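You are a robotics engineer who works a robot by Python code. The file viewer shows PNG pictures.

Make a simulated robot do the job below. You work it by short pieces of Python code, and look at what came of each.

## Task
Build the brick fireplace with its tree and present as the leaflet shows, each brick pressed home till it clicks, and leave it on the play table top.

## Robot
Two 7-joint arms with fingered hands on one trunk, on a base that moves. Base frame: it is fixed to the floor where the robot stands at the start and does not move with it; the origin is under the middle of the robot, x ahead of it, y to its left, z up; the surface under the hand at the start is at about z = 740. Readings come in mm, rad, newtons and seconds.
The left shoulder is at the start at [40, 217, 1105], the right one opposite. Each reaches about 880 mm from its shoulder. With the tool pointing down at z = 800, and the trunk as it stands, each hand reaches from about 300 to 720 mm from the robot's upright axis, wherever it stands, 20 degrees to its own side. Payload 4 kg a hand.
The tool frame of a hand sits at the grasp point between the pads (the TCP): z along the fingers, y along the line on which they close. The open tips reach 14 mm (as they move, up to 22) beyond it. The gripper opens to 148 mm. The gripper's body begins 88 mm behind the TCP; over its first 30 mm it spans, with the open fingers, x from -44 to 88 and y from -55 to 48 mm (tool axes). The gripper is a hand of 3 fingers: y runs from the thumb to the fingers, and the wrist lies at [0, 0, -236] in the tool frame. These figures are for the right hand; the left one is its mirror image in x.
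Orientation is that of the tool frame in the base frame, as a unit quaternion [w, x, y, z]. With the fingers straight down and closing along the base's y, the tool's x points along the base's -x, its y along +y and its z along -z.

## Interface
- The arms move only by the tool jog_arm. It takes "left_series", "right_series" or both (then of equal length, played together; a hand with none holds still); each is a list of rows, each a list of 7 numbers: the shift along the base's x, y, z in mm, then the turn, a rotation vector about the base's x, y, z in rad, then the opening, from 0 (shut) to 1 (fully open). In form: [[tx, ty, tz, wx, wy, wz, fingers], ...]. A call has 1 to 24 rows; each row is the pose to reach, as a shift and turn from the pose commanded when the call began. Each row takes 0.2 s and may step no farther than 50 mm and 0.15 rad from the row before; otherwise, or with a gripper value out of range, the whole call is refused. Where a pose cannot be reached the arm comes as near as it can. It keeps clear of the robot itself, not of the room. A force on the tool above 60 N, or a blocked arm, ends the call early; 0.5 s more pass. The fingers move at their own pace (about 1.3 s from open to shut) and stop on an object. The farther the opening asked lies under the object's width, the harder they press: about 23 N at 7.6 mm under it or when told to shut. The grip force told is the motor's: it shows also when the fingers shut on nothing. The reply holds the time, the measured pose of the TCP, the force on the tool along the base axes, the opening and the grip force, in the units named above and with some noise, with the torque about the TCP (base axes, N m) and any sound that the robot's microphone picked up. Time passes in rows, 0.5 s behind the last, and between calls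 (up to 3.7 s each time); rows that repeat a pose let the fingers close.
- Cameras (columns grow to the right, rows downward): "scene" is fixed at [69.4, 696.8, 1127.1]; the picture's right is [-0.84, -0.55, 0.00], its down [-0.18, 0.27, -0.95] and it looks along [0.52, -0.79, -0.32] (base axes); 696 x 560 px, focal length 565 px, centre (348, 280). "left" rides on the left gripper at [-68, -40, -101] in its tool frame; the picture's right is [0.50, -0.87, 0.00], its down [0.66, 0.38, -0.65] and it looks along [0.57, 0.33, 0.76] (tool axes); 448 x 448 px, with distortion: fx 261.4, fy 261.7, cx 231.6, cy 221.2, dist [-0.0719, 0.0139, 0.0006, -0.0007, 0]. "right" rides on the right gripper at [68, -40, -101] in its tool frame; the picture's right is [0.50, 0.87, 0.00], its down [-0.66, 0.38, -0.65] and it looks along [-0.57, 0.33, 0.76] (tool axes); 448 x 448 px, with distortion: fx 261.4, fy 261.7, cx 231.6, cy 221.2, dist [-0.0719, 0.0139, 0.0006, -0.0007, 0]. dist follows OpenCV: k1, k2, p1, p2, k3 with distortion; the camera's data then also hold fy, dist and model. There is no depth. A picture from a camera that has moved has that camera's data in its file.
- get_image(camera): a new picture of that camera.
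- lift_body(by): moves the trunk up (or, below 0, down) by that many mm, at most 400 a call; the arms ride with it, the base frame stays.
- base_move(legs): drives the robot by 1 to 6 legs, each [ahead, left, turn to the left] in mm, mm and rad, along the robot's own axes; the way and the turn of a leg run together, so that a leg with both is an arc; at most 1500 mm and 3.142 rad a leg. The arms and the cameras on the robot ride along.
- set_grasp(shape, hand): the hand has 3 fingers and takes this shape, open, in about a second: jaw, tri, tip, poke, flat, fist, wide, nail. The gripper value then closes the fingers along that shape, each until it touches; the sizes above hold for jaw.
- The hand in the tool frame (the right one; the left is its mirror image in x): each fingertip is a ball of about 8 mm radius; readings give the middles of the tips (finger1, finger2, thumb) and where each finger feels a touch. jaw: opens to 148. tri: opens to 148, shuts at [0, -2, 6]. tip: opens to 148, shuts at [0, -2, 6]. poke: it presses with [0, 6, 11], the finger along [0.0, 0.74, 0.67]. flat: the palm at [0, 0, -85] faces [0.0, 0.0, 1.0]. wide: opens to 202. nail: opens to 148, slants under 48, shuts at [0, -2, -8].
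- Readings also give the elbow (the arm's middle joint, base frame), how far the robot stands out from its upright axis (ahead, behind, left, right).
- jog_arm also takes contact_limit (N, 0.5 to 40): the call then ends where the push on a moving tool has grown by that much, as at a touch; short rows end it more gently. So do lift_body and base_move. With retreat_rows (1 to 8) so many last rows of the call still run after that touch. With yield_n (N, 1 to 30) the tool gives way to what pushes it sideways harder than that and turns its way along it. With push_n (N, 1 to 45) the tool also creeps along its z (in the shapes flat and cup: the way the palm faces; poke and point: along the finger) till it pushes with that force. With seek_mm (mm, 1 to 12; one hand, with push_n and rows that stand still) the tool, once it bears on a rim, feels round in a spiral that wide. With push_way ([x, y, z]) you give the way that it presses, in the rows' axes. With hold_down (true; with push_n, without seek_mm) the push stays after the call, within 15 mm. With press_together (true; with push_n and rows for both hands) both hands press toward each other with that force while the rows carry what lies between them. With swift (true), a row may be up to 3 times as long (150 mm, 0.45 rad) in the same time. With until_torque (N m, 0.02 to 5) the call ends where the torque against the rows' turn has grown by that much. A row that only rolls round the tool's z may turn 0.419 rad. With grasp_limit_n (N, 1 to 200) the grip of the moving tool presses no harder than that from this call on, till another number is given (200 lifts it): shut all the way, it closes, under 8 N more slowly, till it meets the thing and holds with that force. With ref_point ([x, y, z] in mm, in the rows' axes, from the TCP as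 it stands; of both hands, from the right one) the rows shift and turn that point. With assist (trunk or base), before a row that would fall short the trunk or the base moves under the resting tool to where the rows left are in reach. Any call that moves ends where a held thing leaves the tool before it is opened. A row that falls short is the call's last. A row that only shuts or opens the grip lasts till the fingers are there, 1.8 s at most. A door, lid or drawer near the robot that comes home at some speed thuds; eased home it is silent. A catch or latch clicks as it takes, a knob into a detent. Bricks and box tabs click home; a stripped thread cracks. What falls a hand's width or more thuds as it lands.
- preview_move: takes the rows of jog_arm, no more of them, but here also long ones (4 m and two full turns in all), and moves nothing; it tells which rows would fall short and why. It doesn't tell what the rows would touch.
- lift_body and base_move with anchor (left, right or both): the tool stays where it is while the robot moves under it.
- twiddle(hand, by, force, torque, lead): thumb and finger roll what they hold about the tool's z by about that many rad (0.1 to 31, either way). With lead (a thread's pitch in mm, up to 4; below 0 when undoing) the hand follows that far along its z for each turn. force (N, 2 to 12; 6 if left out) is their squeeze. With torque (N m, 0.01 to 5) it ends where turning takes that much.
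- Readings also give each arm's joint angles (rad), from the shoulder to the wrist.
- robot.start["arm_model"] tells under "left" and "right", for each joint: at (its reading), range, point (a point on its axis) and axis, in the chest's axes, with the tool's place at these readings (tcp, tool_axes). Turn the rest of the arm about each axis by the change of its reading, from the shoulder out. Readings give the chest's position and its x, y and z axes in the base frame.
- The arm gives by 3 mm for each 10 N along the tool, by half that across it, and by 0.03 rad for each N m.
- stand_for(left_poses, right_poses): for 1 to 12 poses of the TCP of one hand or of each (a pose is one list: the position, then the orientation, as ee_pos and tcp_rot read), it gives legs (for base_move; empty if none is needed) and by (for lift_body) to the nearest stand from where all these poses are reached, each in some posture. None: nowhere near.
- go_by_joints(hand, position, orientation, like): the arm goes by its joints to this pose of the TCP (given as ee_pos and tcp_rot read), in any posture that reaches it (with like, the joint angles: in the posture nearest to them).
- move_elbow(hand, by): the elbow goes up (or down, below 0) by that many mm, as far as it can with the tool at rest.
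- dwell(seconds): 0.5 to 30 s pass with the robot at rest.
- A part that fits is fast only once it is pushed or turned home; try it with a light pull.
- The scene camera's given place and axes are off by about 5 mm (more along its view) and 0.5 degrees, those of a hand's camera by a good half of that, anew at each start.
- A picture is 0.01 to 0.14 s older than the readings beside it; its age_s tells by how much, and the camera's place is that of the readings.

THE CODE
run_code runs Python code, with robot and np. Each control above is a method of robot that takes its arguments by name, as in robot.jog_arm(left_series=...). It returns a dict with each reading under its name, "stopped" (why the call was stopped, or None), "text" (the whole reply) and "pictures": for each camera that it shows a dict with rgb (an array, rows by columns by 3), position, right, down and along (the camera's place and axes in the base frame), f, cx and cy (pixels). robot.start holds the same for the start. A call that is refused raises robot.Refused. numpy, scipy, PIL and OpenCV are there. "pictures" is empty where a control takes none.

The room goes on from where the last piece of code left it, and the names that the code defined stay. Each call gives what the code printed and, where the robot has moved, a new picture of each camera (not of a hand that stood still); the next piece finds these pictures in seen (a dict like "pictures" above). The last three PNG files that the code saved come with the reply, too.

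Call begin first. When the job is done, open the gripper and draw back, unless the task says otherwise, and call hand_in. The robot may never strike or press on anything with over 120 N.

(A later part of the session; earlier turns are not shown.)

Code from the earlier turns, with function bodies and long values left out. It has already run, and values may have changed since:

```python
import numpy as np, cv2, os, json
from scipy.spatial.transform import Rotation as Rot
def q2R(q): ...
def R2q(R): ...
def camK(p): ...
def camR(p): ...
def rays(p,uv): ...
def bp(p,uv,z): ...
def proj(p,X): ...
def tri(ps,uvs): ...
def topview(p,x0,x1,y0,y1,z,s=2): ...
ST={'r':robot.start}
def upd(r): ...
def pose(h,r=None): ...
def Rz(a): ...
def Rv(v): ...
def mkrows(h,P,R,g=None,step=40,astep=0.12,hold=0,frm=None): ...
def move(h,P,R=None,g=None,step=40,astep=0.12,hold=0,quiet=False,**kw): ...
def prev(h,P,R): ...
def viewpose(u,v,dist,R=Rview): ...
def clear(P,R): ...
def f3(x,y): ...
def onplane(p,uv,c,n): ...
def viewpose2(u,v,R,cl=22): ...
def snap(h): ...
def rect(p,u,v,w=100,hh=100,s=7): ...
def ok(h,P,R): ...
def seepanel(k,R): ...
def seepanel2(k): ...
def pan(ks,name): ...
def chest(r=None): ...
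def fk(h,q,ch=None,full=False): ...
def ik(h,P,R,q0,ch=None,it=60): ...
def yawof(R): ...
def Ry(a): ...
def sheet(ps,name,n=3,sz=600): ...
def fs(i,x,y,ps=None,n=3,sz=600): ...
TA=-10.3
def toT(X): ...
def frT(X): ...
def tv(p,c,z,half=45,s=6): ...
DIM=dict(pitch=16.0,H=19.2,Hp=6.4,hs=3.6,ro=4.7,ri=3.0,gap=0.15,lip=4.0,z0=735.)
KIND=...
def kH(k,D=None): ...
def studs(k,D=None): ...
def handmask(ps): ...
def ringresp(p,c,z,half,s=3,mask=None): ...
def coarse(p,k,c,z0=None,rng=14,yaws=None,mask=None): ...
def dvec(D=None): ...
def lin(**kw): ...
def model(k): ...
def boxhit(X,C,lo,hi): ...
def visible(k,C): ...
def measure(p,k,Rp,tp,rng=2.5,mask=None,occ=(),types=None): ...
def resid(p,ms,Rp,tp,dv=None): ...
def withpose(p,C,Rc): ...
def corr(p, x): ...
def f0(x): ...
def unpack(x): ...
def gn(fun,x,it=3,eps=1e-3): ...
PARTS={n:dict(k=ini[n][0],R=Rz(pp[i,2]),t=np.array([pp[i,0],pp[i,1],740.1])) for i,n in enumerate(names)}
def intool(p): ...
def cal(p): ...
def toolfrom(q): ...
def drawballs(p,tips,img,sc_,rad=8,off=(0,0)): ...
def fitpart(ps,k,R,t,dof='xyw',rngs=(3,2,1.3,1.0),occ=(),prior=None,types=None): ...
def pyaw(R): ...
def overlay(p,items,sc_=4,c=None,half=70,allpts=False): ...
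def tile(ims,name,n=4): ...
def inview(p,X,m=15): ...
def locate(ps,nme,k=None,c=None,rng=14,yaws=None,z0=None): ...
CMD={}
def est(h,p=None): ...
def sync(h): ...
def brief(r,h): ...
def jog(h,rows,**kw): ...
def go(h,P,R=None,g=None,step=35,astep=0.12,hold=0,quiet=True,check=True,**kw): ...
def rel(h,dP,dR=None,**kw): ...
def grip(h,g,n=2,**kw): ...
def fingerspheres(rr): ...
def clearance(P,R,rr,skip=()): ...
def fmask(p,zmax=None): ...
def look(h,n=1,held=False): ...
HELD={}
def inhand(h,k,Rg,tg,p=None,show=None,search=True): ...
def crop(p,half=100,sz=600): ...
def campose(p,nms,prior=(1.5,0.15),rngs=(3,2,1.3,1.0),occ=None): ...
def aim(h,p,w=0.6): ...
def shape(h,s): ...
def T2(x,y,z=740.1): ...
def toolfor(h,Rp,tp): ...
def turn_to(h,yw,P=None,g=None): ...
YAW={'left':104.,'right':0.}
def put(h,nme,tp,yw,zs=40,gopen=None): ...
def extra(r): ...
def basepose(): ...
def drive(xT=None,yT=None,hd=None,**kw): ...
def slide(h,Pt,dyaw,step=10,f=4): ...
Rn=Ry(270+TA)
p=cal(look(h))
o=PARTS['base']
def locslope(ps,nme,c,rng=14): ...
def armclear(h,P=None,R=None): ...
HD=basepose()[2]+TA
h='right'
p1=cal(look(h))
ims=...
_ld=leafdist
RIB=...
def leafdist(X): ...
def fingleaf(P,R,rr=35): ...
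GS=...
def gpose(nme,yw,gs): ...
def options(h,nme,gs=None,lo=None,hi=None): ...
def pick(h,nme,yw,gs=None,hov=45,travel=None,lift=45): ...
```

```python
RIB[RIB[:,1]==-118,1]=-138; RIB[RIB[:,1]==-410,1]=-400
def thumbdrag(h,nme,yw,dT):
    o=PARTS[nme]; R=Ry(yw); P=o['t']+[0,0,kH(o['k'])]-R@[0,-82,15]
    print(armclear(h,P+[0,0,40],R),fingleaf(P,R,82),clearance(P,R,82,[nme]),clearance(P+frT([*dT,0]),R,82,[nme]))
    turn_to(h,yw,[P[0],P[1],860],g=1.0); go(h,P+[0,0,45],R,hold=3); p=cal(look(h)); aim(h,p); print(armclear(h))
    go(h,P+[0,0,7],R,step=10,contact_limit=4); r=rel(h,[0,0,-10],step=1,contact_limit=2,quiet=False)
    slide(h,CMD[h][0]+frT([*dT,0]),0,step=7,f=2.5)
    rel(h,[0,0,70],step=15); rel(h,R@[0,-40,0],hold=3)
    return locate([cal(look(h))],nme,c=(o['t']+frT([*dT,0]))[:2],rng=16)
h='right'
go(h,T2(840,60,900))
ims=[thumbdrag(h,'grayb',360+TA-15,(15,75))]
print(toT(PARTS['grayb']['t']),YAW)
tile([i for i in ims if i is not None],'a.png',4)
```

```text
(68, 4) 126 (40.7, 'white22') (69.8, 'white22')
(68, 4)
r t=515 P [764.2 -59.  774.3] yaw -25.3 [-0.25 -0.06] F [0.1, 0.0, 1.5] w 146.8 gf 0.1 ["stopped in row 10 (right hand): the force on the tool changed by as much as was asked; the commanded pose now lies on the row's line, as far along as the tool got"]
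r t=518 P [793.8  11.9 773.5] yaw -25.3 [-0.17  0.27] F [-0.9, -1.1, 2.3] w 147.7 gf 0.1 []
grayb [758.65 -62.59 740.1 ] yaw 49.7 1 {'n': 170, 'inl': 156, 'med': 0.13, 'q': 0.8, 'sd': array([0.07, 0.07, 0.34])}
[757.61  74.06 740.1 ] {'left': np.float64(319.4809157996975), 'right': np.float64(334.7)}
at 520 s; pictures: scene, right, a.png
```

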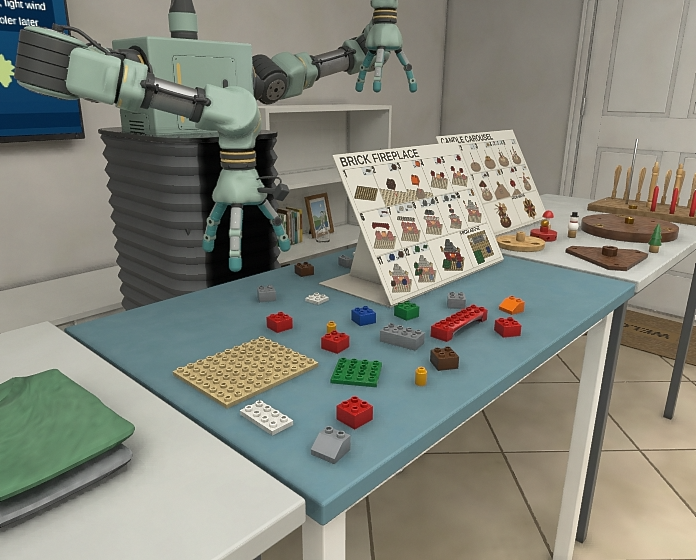

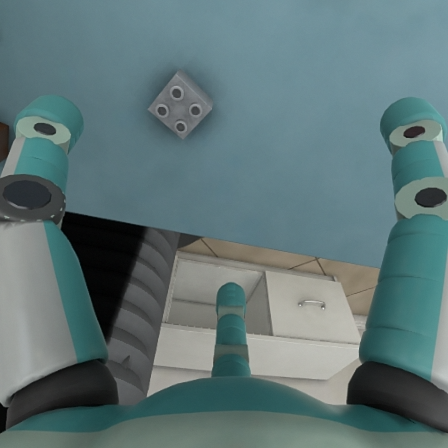

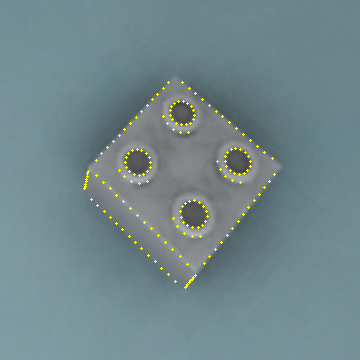

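```python
ims=[thumbdrag(h,'white22',360+TA-30,(-8,60))]
print(toT(PARTS['white22']['t']))
options(h,'grayb')
tile([i for i in ims if i is not None],'a.png',4)
```

```text
(82, 5) 100 (14.2, 'grayb') (49.8, 'red1')
(82, 5)
r t=527 P [725.3 -44.  760.4] yaw -40.2 [-0.04 -0.11] F [-0.5, 0.9, 1.5] w 147.0 gf 0.1 ["stopped in row 9 (right hand): the force on the tool changed by as much as was asked; the commanded pose now lies on the row's line, as far along as the tool got"]
r t=530 P [727.3  17.  758.9] yaw -40.1 [0. 0.] F [-0.2, -0.2, 1.8] w 147.7 gf 0.1 []
white22 [675.54 -46.24 740.1 ] yaw 84.7 1 {'n': 155, 'inl': 148, 'med': 0.08, 'q': 0.89, 'sd': array([0.07, 0.08, 0.35])}
[672.92  75.29 740.1 ]
  yaw 139.7 (rel -30) (21.7, 'white22') leaf 142 (82, 3)
  yaw 229.7 (rel 60) (30.2, 'white22') leaf 144 (80, 5)
  yaw 319.7 (rel 150) (44.0, 'white22') leaf 129 (83, 5)
  yaw 409.7 (rel 240) (25.5, 'white22') leaf 126 (48, 4)
at 532 s; pictures: scene, right, a.png
```

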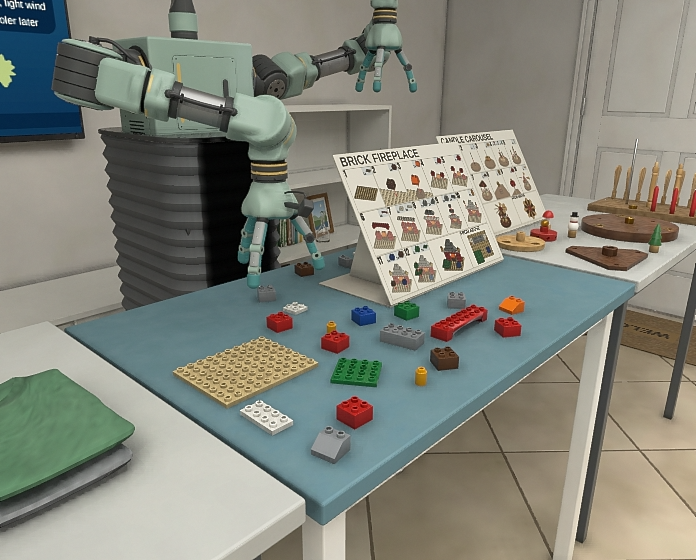

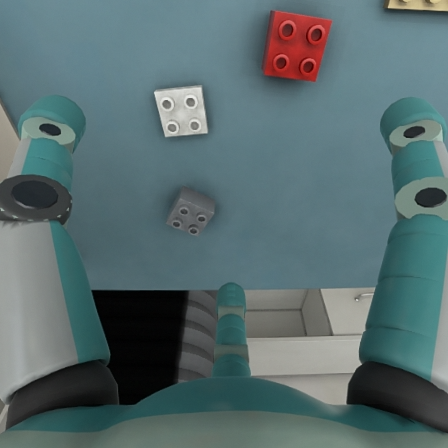

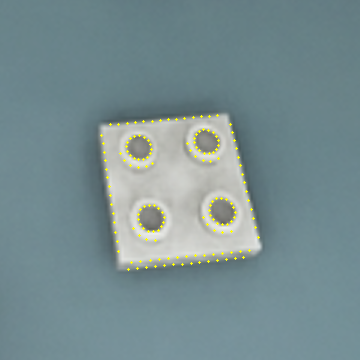

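```python
ims=pick(h,'grayb',319.7)
ims.append(cv2.resize(put(h,'grayb',T2(672,272),270+TA),(600,600)))
tile(ims,'a.png',3)
go(h,T2(800,150,900))
turn_to(h,HD+20,T2(870,0,900)); go(h,T2(880,-200,880),hold=3); p1=cal(look(h)); print(armclear(h))
ims=[locate([p1],'slope2','slope',rng=5,yaws=np.arange(-30,-10,1.5)),locate([p1],'white24b','p24',T2(838,-282)[:2])]
tile([i for i in ims if i is not None],'b.png',4)
for n in ('slope2','white24b'): print(n,toT(PARTS[n]['t'])); options('right',n)
print('other way'); options('right','slope2',dict(GS['slope'],q=2))
```

```text
grayb w 29.8 gf 22.8 [[20.5, 10.2, 4.1], [-21.2, 10.7, 4.5], [0.2, -19.2, 4.7]] [[15.3, 10.1, 5.3], [-16.0, 9.2, 4.3], [-0.9, -14.3, 5.1]]
in hand b22 t [ 0.13  1.27 20.37] yaw 90.2 tilt [-1.09  0.01] {'n': 150, 'inl': 140, 'med': 0.12, 'q': 0.78, 'sd': array([0.29, 0.18, 0.42, 0.51, 0.48, 0.35])}
r t=555 P [708.4 148.5 760.4] yaw -100.6 [-0.12 -1.29] F [0.3, 0.2, 0.7] w 29.6 gf 23.1 ["stopped in row 9 (right hand): the force on the tool changed by as much as was asked; the commanded pose now lies on the row's line, as far along as the tool got"]
grayb [709.35 147.43 740.1 ] yaw -10.9 1 {'n': 169, 'inl': 152, 'med': 0.18, 'q': 0.79, 'sd': array([0.08, 0.08, 0.34])}
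(101, 10)
slope2 not in view
white24b [ 771.98 -438.39  740.1 ] yaw 91.7 1 {'n': 296, 'inl': 272, 'med': 0.11, 'q': 0.83, 'sd': array([0.09, 0.11, 0.27])}
slope2 [ 797.03 -193.02  740.1 ]
  yaw 339.6 (rel 170) (35.1, 'white24b') leaf 15 (10, 4)
white24b [ 837.93 -293.29  740.1 ]
  yaw 181.7 (rel 12) (20.1, 'slope2') leaf 89 (69, 3)
  yaw 361.7 (rel 192) (71.1, 'slope2') leaf 110 (28, 4)
other way
  yaw 159.6 (rel -10) (32.4, 'white24b') leaf 56 (32, 3)
at 564 s; pictures: scene, right, a.png, b.png
```

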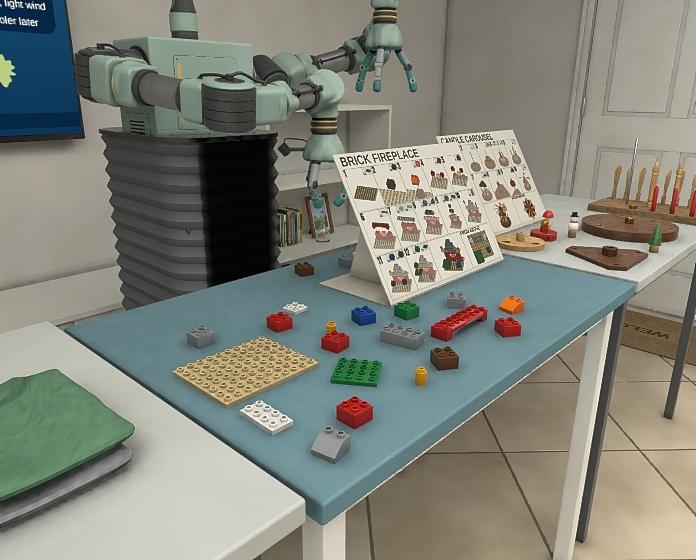

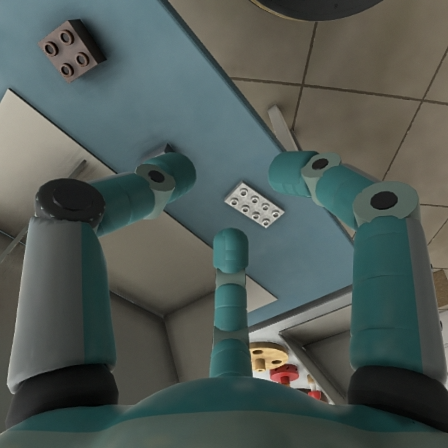

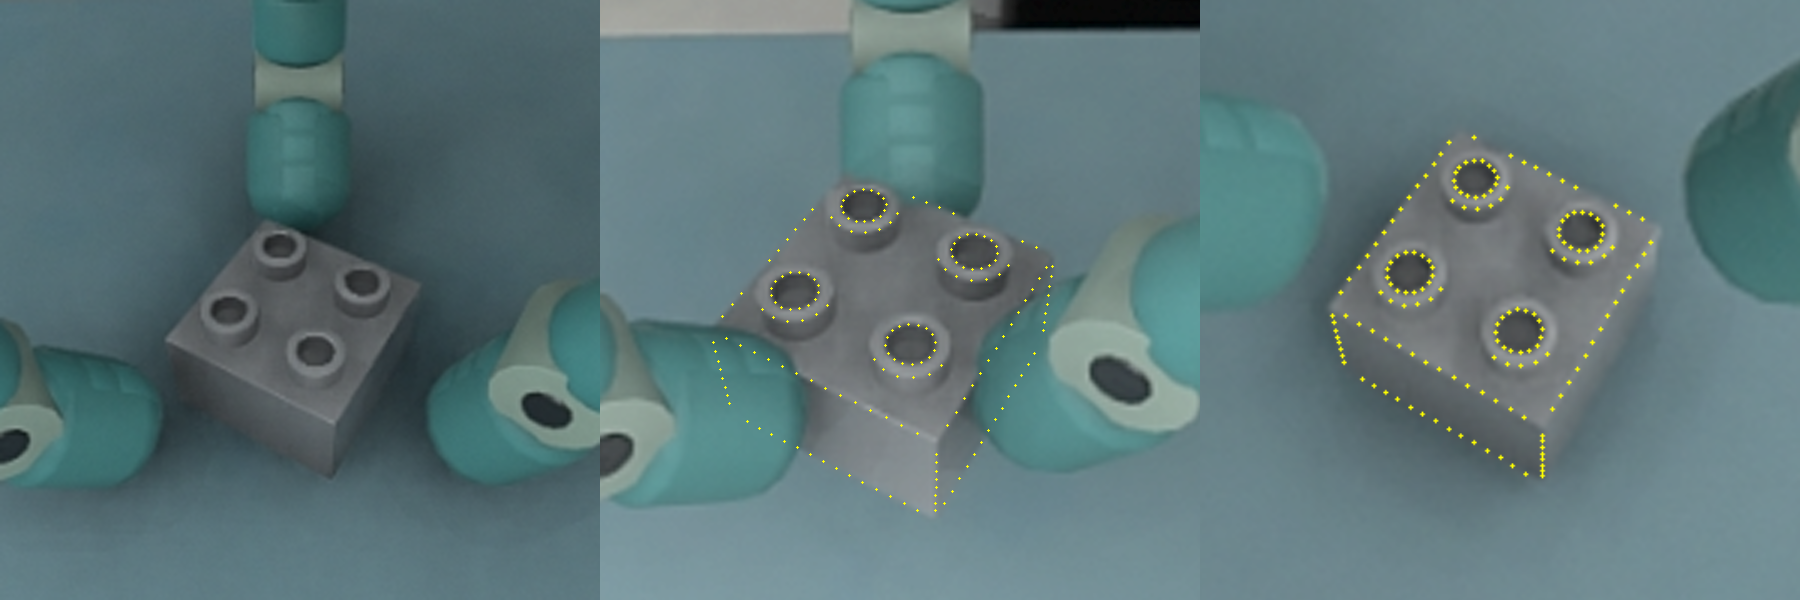

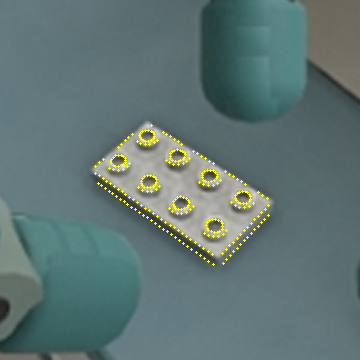

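```python
go(h,T2(880,-190,850))
ims=pick(h,'slope2',159.6,dict(q=2,y=0,z=2.5),travel=830)
print(armclear(h))
tile(ims,'a.png',3)
```

```text
slope2 w 32.2 gf 15.1 [[22.3, 11.9, -7.9], [-22.1, 12.2, -7.9], [-0.1, -23.1, -8.2]] [[15.9, 12.9, -1.5], [-15.9, 12.7, -1.4], [-0.3, -17.6, -5.6]]
in hand slope t [ 0.34 -2.46  1.86] yaw 180.0 tilt [-1.95  0.16] {'n': 141, 'inl': 122, 'med': 0.13, 'q': 0.71, 'sd': array([0.27, 0.13, 0.35, 0.3 , 0.38, 0.31])}
(34, 3)
at 578 s; pictures: scene, right, a.png
```

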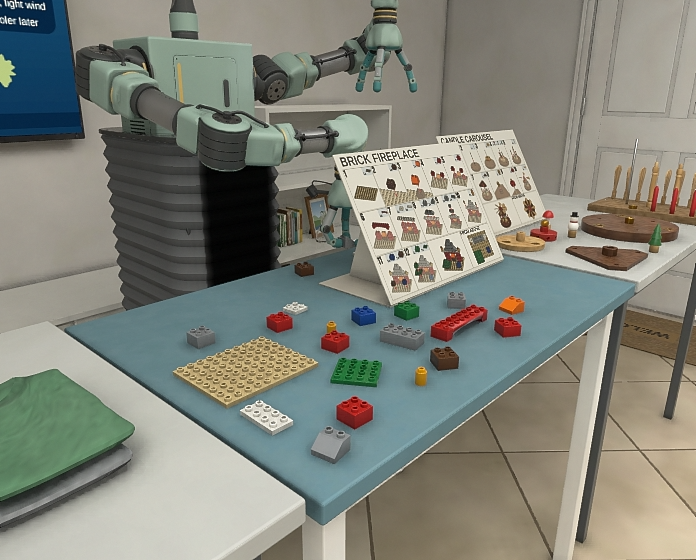

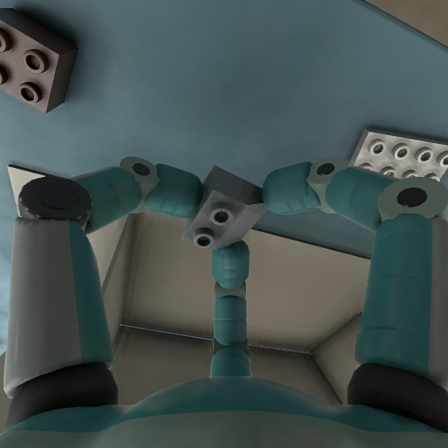

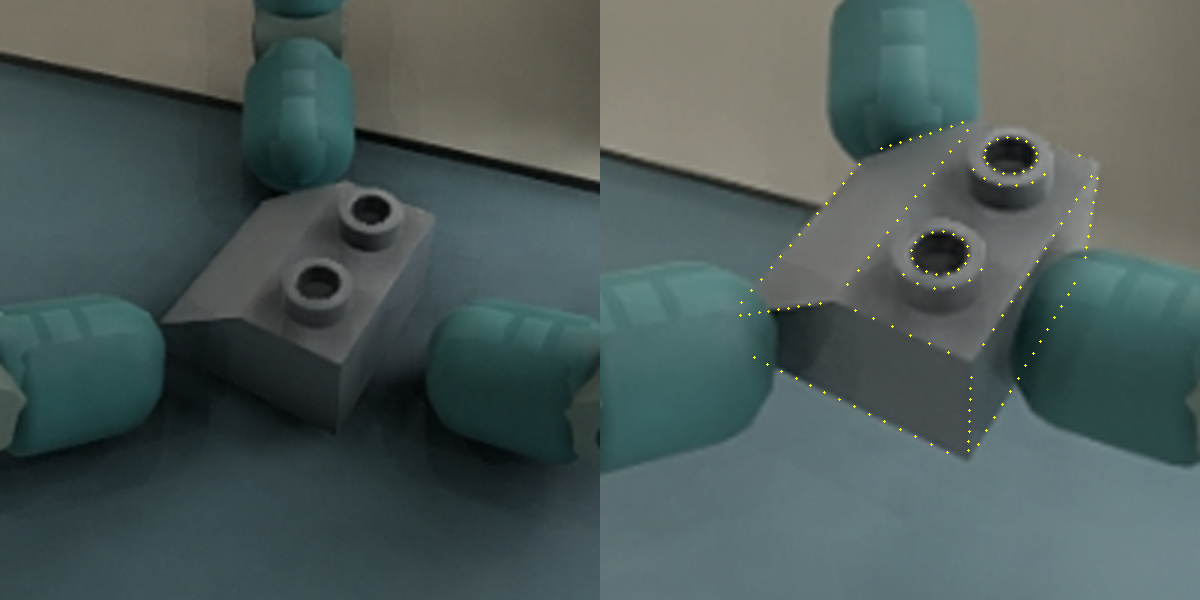

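```python
go(h,T2(860,-190,830)); go(h,T2(850,60,850))
ims=[cv2.resize(put(h,'slope2',T2(672,342),270+TA),(600,600))]
go(h,T2(800,150,880))
turn_to(h,181.7,T2(870,0,880)); go(h,T2(860,-260,850))
ims+=pick(h,'white24b',181.7,travel=830)
print(armclear(h))
tile(ims,'a.png',3)
```

```text
r t=592 P [725.1 216.4 743.1] yaw -100.6 [-0.37 -2.24] F [-1.1, 1.2, 1.8] w 32.9 gf 15.4 ["stopped in row 9 (right hand): the force on the tool changed by as much as was asked; the commanded pose now lies on the row's line, as far along as the tool got"]
slope2 [721.46 216.79 740.1 ] yaw 79.9 1 {'n': 135, 'inl': 106, 'med': 0.21, 'q': 0.59, 'sd': array([0.09, 0.09, 0.38])}
white24b w 32.4 gf 13.8 [[22.3, 10.9, -8.1], [-23.0, 11.7, -8.1], [-0.1, -21.9, -10.2]] [[15.6, 13.0, -1.9], [-15.3, 13.1, -0.2], [-2.9, -16.5, -2.8]]
in hand p24 t [-0.39 14.69  1.19] yaw -91.8 tilt [0.32 0.47] {'n': 233, 'inl': 222, 'med': 0.11, 'q': 0.87, 'sd': array([0.23, 0.18, 0.31, 0.32, 0.36, 0.22])}
(69, 3)
at 614 s; pictures: scene, right, a.png
```

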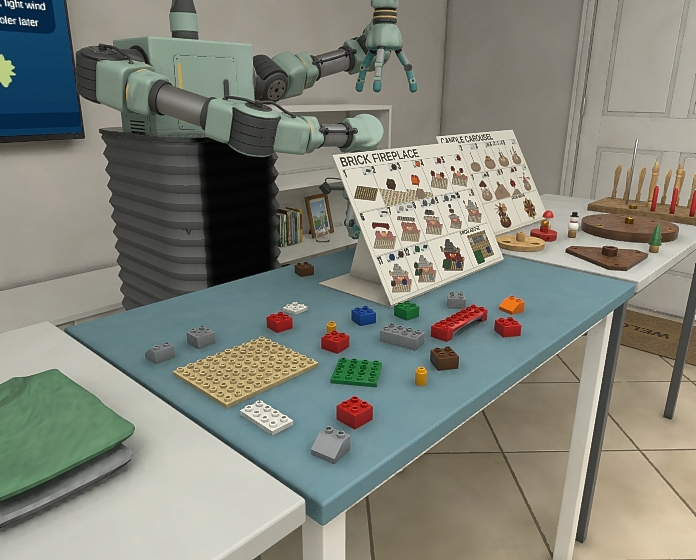

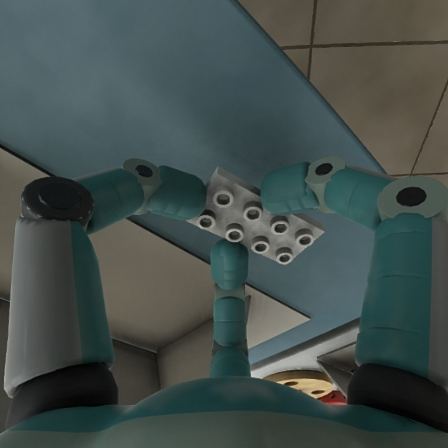

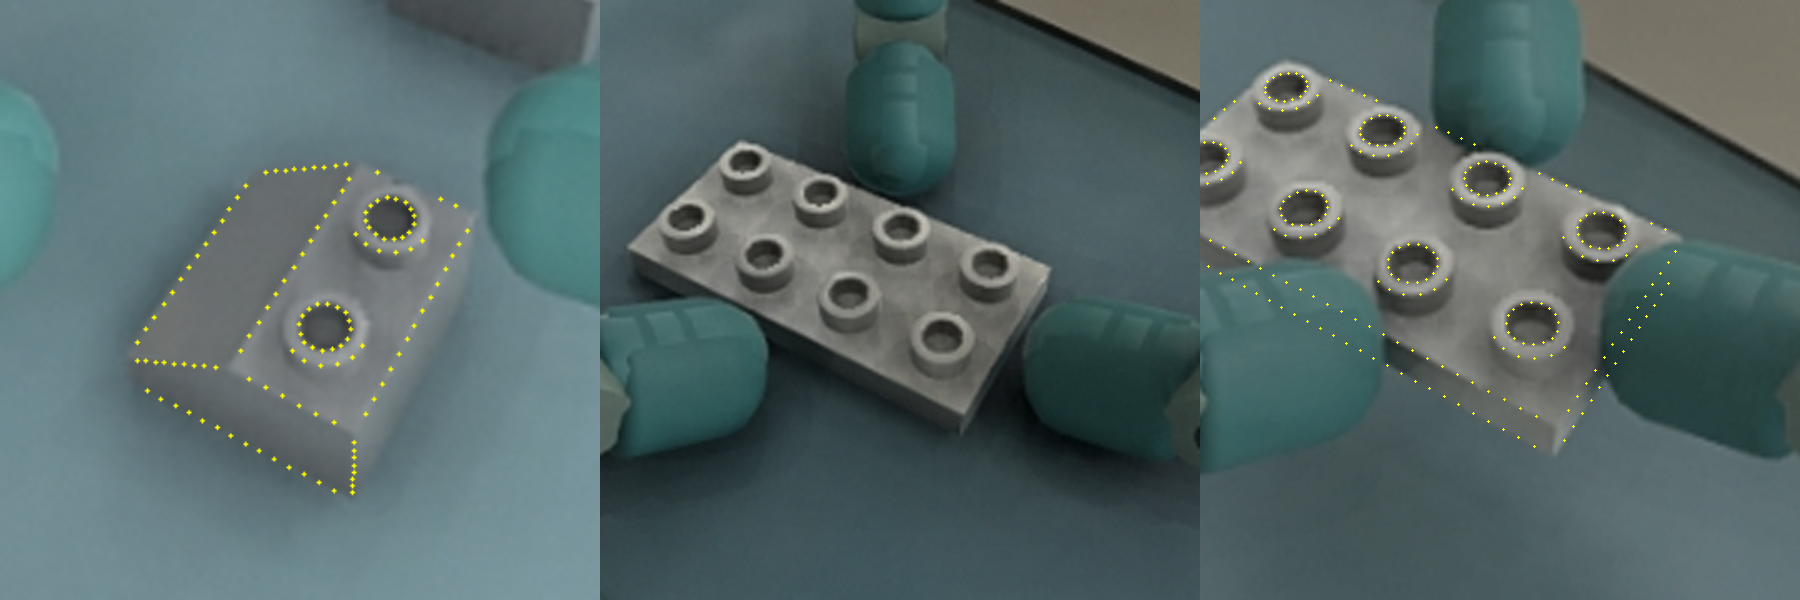

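```python
go(h,T2(870,-270,830)); go(h,T2(850,60,850))
ims=[cv2.resize(put(h,'white24b',T2(672,203),270+TA),(600,600))]
go(h,T2(820,100,870)); options(h,'brown2')
go(h,T2(840,-40,870))
ims+=pick(h,'brown2',244.7,travel=840)
tile(ims,'a.png',3)
```

```text
r t=627 P [684.   82.8 741.1] yaw -100.2 [-0.63  0.22] F [-1.4, -0.2, 1.1] w 32.3 gf 13.7 ["stopped in row 8 (right hand): the force on the tool changed by as much as was asked; the commanded pose now lies on the row's line, as far along as the tool got"]
white24b [697.31  79.96 740.1 ] yaw 170.2 1 {'n': 242, 'inl': 218, 'med': 0.09, 'q': 0.83, 'sd': array([0.07, 0.05, 0.18])}
  yaw 154.7 (rel -15) (163.8, 'white22') leaf 40 (59, 3)
  yaw 244.7 (rel 75) (146.3, 'white22') leaf 68 (61, 3)
  yaw 334.7 (rel 165) (133.0, 'white22') leaf 61 (4, 4)
brown2 w 34.7 gf 23.1 [[20.6, 12.3, 5.0], [-21.4, 12.2, 5.5], [-0.1, -20.5, 4.0]] [[16.1, 11.9, 4.2], [-16.3, 11.8, 4.6], [0.1, -15.8, 3.7]]
in hand b22 t [-0.09  0.12 18.44] yaw 179.8 tilt [-0.32 -0.42] {'n': 153, 'inl': 141, 'med': 0.11, 'q': 0.8, 'sd': array([0.24, 0.15, 0.36, 0.44, 0.42, 0.34])}
at 647 s; pictures: scene, right, a.png
```

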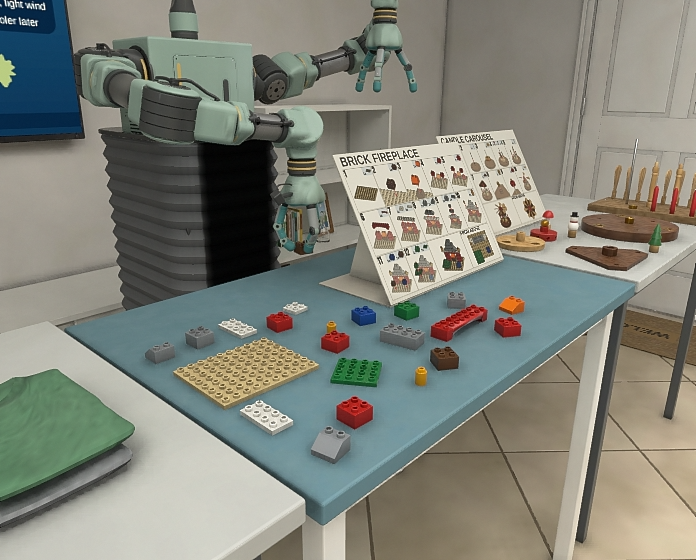

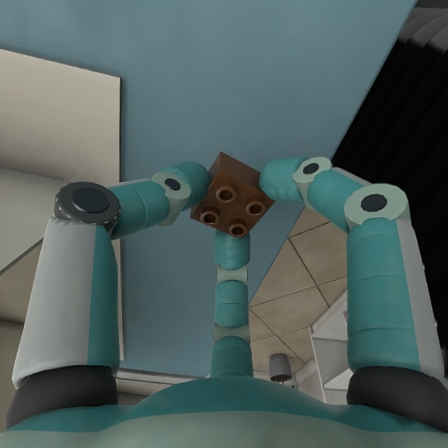

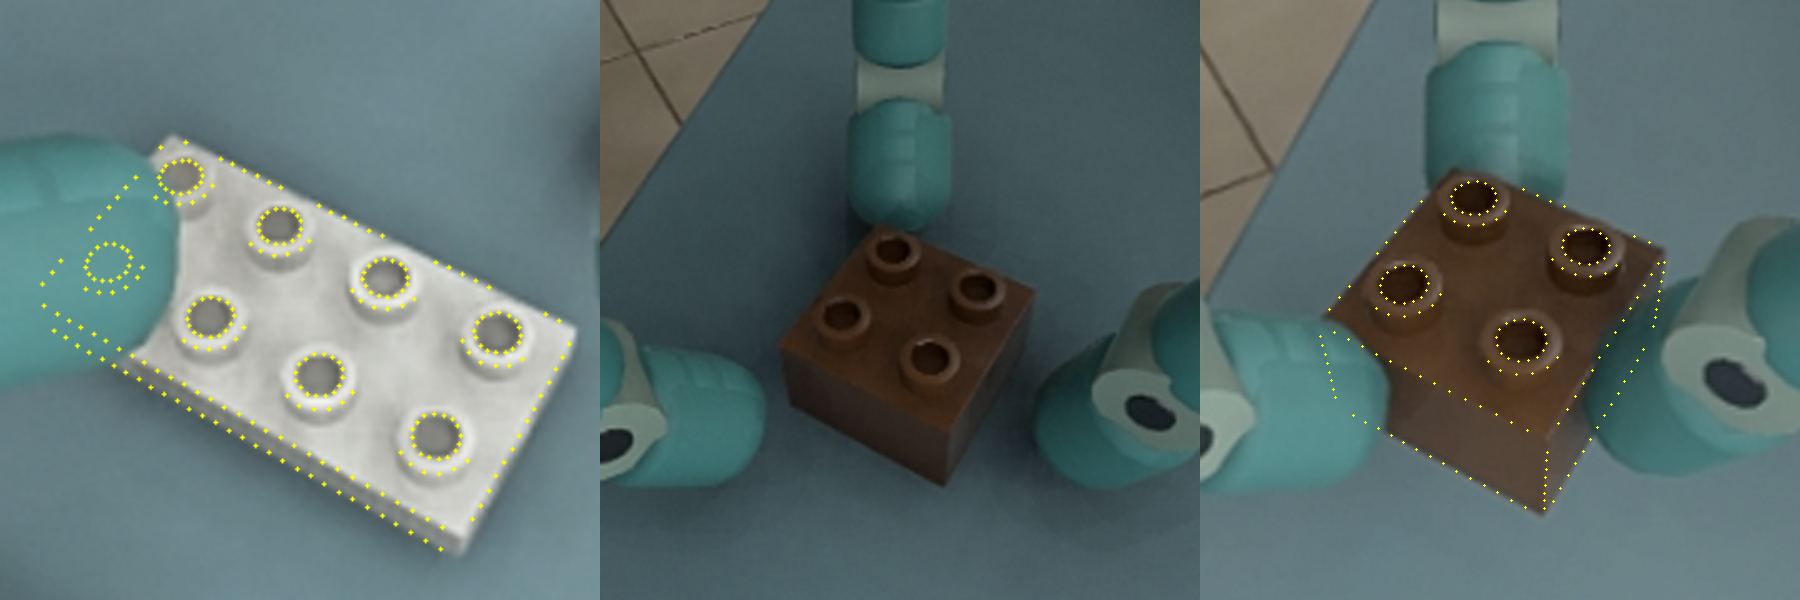

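```python
go(h,T2(870,60,880)); go(h,T2(860,100,1050))
drive(1320,-70)
r=upd(robot.lift_body(by=ST['r']['trunk travel left (down, up)'][1]-20))
for hh in ('left','right'): sync(hh)
def relb(x,y,z):
    bx,by,a=ST['r']['robot x, y, heading']; return np.array([bx,by,0])+Rz(np.degrees(a))@[x,y,z]
go('left',relb(360,150,1230)); go('right',relb(360,-150,1230))
print(ST['r']['stands out'],ST['r']['left_elbow'],ST['r']['right_elbow'])
drive(1330,-1500)
drive(1330,-1750)
print(ST['r']['stands out'])
```

```text
base at T 1324 -68 179.9 None []
[422.0, 276.0, 488.0, 492.0] [903.0, -661.9, 1433.8] [1049.7, 174.9, 1421.5]
base at T 1336 -1507 180.2 None []
base at T 1324 -1748 179.7 None []
[422.0, 276.0, 491.0, 489.0]
at 670 s; pictures: scene, right, left
```

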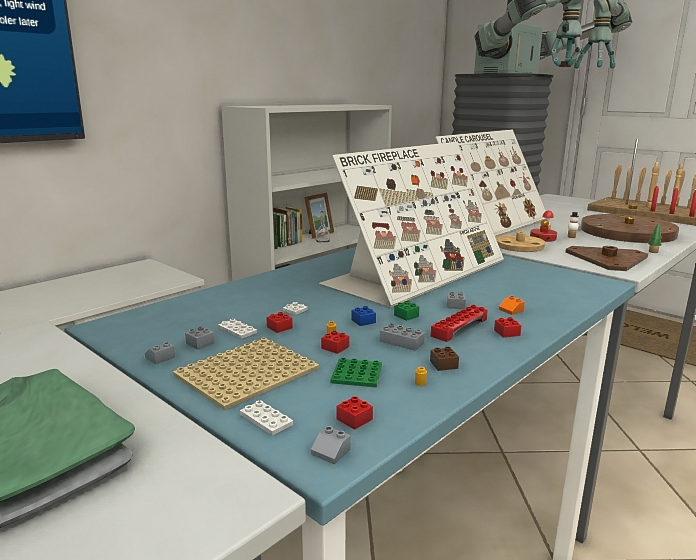

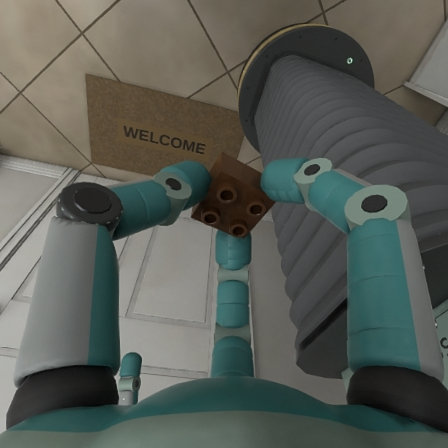

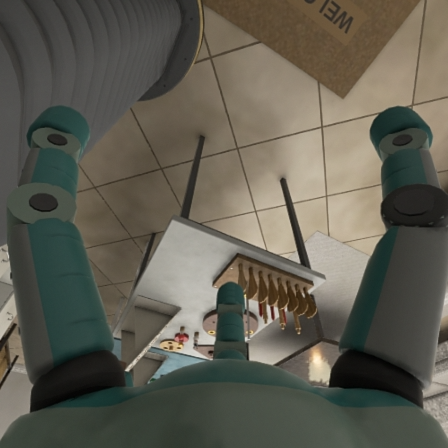

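```python
drive(-110,-1755)
drive(-125,-1200,90)
drive(-130,110,0)
drive(0,120,0)
print(YAW,[yawof(CMD[h][1]) for h in YAW],ST['r']['stands out'])
```

```text
base at T -128 -1750 180.0 None []
base at T -129 -1181 86.7 None []
base at T -118 58 -3.7 None []
base at T 2 122 0.3 None []
{'left': np.float64(140.03053436472368), 'right': np.float64(65.24961856502614)} [np.float64(139.86224429434384), np.float64(65.12802169400574)] [429.0, 275.0, 493.0, 497.0]
at 704 s; pictures: scene, right, left
```

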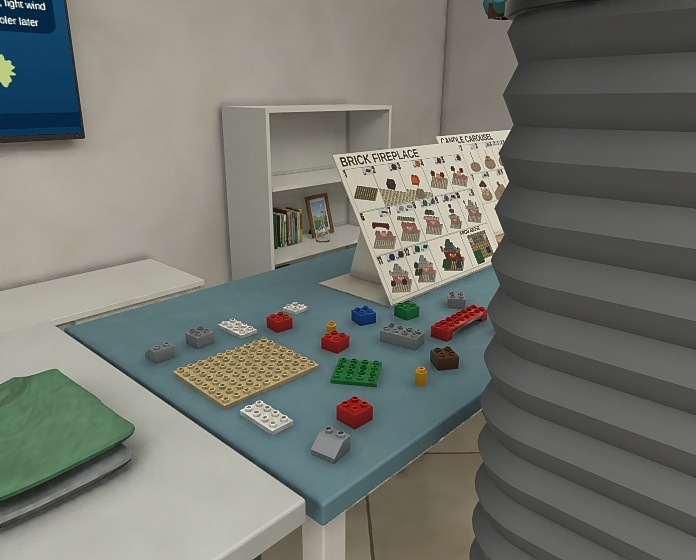

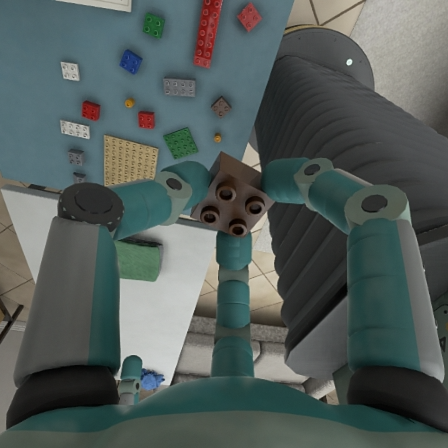

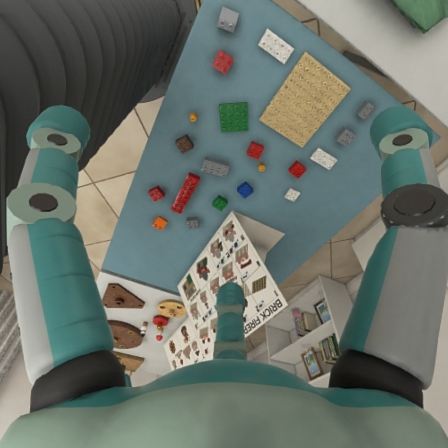

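```python
drive(3,270,0)
go('left',T2(380,520,1200))
r=upd(robot.lift_body(by=-200))
for hh in ('left','right'): sync(hh)
print(r['chest position'],r['right_ee_pos'])
h='right'
turn_to(h,TA,T2(520,240,860)); rel(h,[0,0,0],hold=3)
p=cal(look(h,2,True))
def refit_base(p,rngs=(5,4,3,2,1.2,1.0)):
    o=PARTS['base']; R_,t_,info=fitpart([p],'base',o['R'],o['t'],rngs=rngs); o.update(R=R_,t=t_); print('base',toT(t_),'%.2f'%(pyaw(R_)-TA),info)
refit_base(p)
ims=[overlay(p,[('base',PARTS['base']['R'],PARTS['base']['t'])],2,half=150),inhand(h,*HELD[h])]
tile(ims,'a.png')
```

```text
base at T 2 267 -0.1 None []
[70.8, 258.1, 1118.3] [375.6, 40.4, 1026.5]
base [542.03 279.14 740.1 ] 88.91 {'n': 950, 'inl': 714, 'med': 0.12, 'q': 0.72, 'sd': array([0.04, 0.04, 0.04])}
in hand b22 t [ 0.05  0.35 18.28] yaw -180.0 tilt [-0.09 -0.41] {'n': 151, 'inl': 143, 'med': 0.16, 'q': 0.84, 'sd': array([0.25, 0.15, 0.37, 0.45, 0.44, 0.33])}
at 717 s; pictures: scene, right, left, a.png
```

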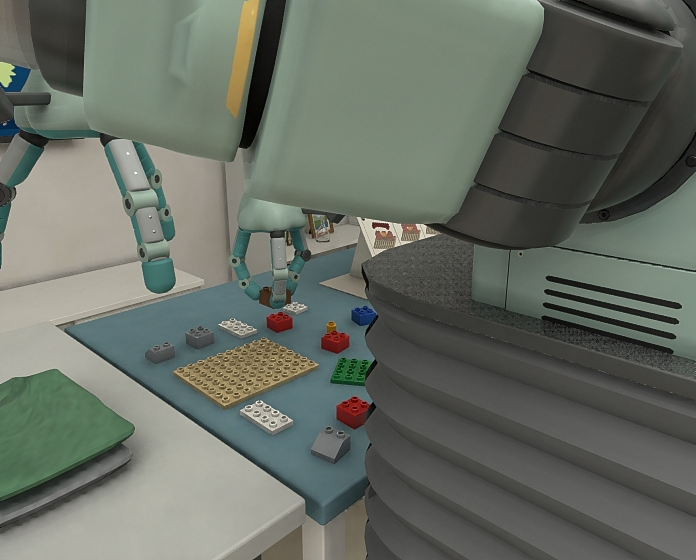

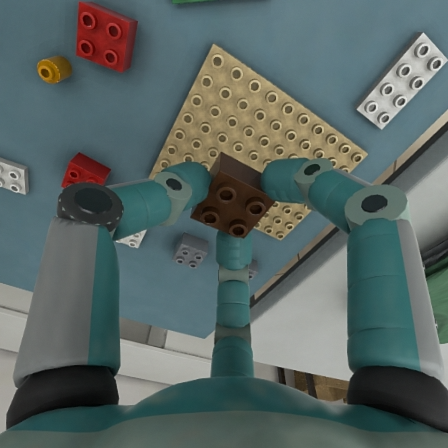

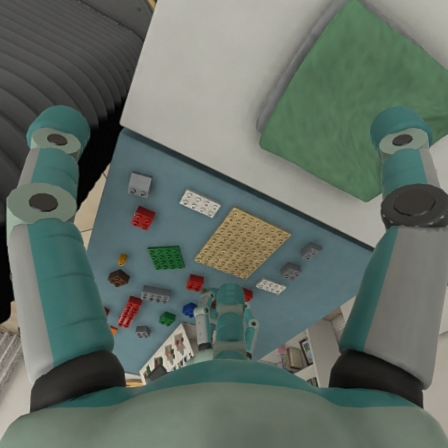

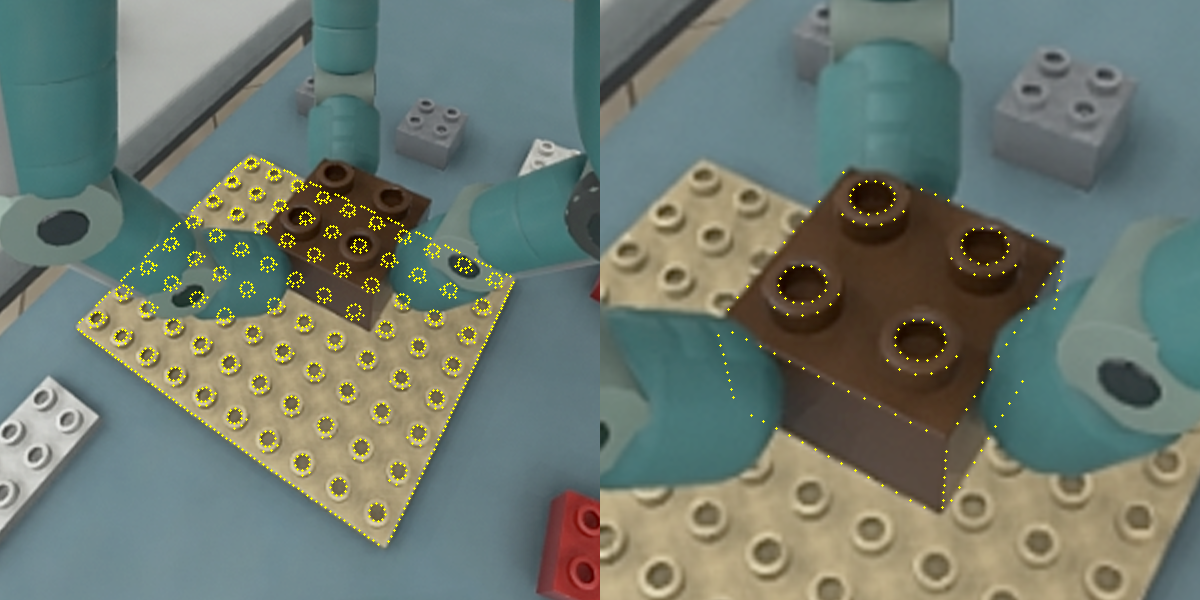

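```python
PARTS['base']['R']=Rz(180)@PARTS['base']['R']
PLAN={'log':('b22',(0,32,6.4),0),'fire':('slope',(0,32,25.6),0),'rL1':('b22',(-48,32,6.4),0),'rR1':('b22',(48,32,6.4),0),'rL2':('b22',(-48,32,25.6),0),'rR2':('b22',(48,32,25.6),0),
 'ARCH':('arch',(0,32,44.8),0),'wM':('p22',(0,32,64),0),'wL':('p24',(-48,32,64),0),'wR':('p24',(48,32,64),0),'gM':('b22',(0,32,70.4),0),'sL':('slope',(-32,32,70.4),-90),'sR':('slope',(32,32,70.4),90),
 'g24':('b24',(0,32,89.6),0),'gT':('b22',(0,32,108.8),0),'cL':('round',(-72,24,70.4),0),'cR':('round',(72,24,70.4),0),'gift':('b22',(48,-32,6.4),0),'trunk':('b22',(-48,-48,6.4),0),'crown':('p44',(-48,-48,25.6),0),'top':('b22',(-48,-48,32),0)}
BUILT=[]
def target(n):
    k,t,yw=PLAN[n]; b=PARTS['base']; return k,b['R']@Rz(yw),b['t']+b['R']@np.array(t,float)
def updbuilt():
    for n in BUILT:
        k,R,t=target(n); PARTS[n]=dict(k=k,R=R,t=t)
def items(): return [('base',PARTS['base']['R'],PARTS['base']['t'])]+[target(n) for n in BUILT]
def partmask(q,k,R,t,grow=2):
    nx,ny,_=KIND[k]; X=np.array([[a*nx*8,b*ny*8,c] for a in(-1,1) for b in(-1,1) for c in(0,kH(k)+2)])@R.T+t
    uv=proj(q,X); uv=uv[uv[:,0]>-5000]; m=np.zeros((448,448),np.uint8)
    if len(uv)>2: cv2.fillConvexPoly(m,cv2.convexHull(uv.round().astype(np.int32)),1)
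    return cv2.dilate(m,np.ones((2*grow+1,)*2,np.uint8))>0
def fitmodel(p,mask=None,rngs=(4,3,2,1.3,1.0),skip=()):
    """rigid correction of the whole model as seen in this picture; returns the picture re-posed so that the model stands level on the table, and updates the model's x, y, yaw"""
    b=PARTS['base']; R=b['R'].copy(); t=b['t'].copy(); x=np.zeros(6); cen=t+[0,0,10]
    loc=[('base',np.eye(3),np.zeros(3))]+[(PLAN[n][0],Rz(PLAN[n][2]),np.array(PLAN[n][1],float)) for n in BUILT if n not in skip]
    def app(x):
        dR=Rv(np.radians(x[3:])); return dR@R,cen+x[:3]+dR@(t-cen)
    pw=1/np.array([20,20,1.0,0.12,0.12,5])**2
    for rng in rngs:
        Rm,tm=app(x); its=[(k,Rm@Rl,tm+Rm@tl) for k,Rl,tl in loc]; mss=[]
        for i,(k,Rp,tp) in enumerate(its):
            m=measure(p,k,Rp,tp,rng,mask=mask,occ=[o for j,o in enumerate(its) if j!=i and j>0],types=None if i==0 else (0,1,2,4))
            if m is not None and len(m['idx'])>3: mss.append((i,m))
        def f(y):
            Rm,tm=app(y); return np.concatenate([resid(p,m,Rm@loc[i][1],tm+Rm@loc[i][2]) for i,m in mss])
        w0=np.concatenate([m['w'] for i,m in mss]); r0=f(x); J=np.array([(f(x+1e-3*e)-r0)/1e-3 for e in np.eye(6)]).T; y=np.zeros(6)
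        for it in range(6):
            r=r0+J@y; w=w0/(1+(r/(0.35*rng))**2)/0.8**2; Hh=J.T@(J*w[:,None])+np.diag(pw); y=y-np.linalg.solve(Hh,J.T@(w*r)+pw*(x+y))
        x=x+y; r=r0+J@y
    nt=sum(m['ntot'] for i,m in mss); info=dict(x=x,n=nt,q=round(float((np.abs(r)<0.5).sum()/nt),2),sd=np.sqrt(np.diag(np.linalg.inv(Hh)))[:3])
    Rm,tm=app(x); Rn=Rz(pyaw(Rm)); tn=np.r_[tm[:2],DIM['z0']]; G=Rn@Rm.T
    q=withpose(p,tn+G@(np.array(p['position'])-tm),G@camR(p))
    if info['q']>0.5: b.update(R=Rn,t=tn); updbuilt()
    return q,info
def relpose(h,n,show=False,search=False,refit=True,silent=False):
    p=look(h,2,True); k,Rh,th=HELD[h]; qt=intool(p)
    if refit:
        Rh,th,ih=fitpart([qt],k,Rh,th,'all',rngs=(3,2.5,2,1.5,1.2,1.0),prior=[3,3,1.5,4,4,6])
        if ih['q']>0.4: HELD[h]=(k,Rh,th)
        else: k,Rh,th=HELD[h]
    else: ih=dict(q=-1)
    mask=p['mask']|fmask(p)|partmask(qt,k,Rh,th)
    q,info=fitmodel(cal(p),mask); P,R=toolfrom(q); Rp=R@Rh; tp=P+R@th
    _,Rt,tt=target(n); Rb=PARTS['base']['R']; sym={'slope':360,'round':0.001}.get(k,90 if KIND[k][0]==KIND[k][1] else 180)
    dy=(pyaw(Rp)-pyaw(Rt)+sym/2)%sym-sym/2; zp=Rb.T@Rp[:,2]; e=Rb.T@(tp-tt)
    out=dict(e=e,dyaw=dy,tilt=np.degrees([-zp[1],zp[0]]),q=q,P=P,R=R,Rp=Rp,tp=tp,Rt=Rz(pyaw(Rp)-dy),tt=tt,ok=info['q']>0.5 and (ih['q']>0.4 or not refit))
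    if not silent: print('  %s off'%n,e,'yaw %.1f'%dy,'tilt',out['tilt'],'| hand',th,'q',ih['q'],'| model q',info['q'],info['n'],'moved',info['x'][[0,1,5]])
    if show: out['im']=overlay(q,[(k,Rp,tp)]+items(),3,c=(231,190),half=120)
    return out
def hover(h,n,yw,up=20):
    k,Rt,tt=target(n); _,Rh,th=HELD[h]; sym={'slope':360,'round':0.001}.get(k,90 if KIND[k][0]==KIND[k][1] else 180)
    py=pyaw(Ry(yw)@Rh); Rp=Rz(py-((py-pyaw(Rt)+sym/2)%sym-sym/2)); return toolfor(h,Rp,tt+[0,0,up])
def correct(h,o,up,gain=1.0,lev=1.0,**kw):
    """move so that the held part stands 'up' above its seat"""
    w=Rot.from_matrix(o['Rt']@o['Rp'].T).as_rotvec(); w[:2]*=lev; dR=Rv(w)
    d_=o['tt']+[0,0,up]-o['tp']; d_[:2]*=gain; dP=d_+(dR-np.eye(3))@(o['P']-o['tp'])
    return rel(h,dP,dR,hold=3,**kw)
h='right'; n='log'
P,R=hover(h,n,TA,35); go(h,P,R,hold=3)
o=relpose(h,n); correct(h,o,9,step=10,contact_limit=4)
o=relpose(h,n,True); tile([o['im']],'a.png')
```

```text
log off [-1.89 -1.84 32.58] yaw 0.3 tilt [-0.33 -0.38] | hand [ 0.05  0.37 18.32] q 0.8 | model q 0.98 793 moved [ 0.15  0.04 -0.19]
  log off [ 1.04 -0.23  9.31] yaw -0.3 tilt [-0.01 -0.14] | hand [ 0.14  0.28 18.17] q 0.78 | model q 0.96 730 moved [0.28 0.02 0.09]
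at 721 s; pictures: scene, right, a.png
```

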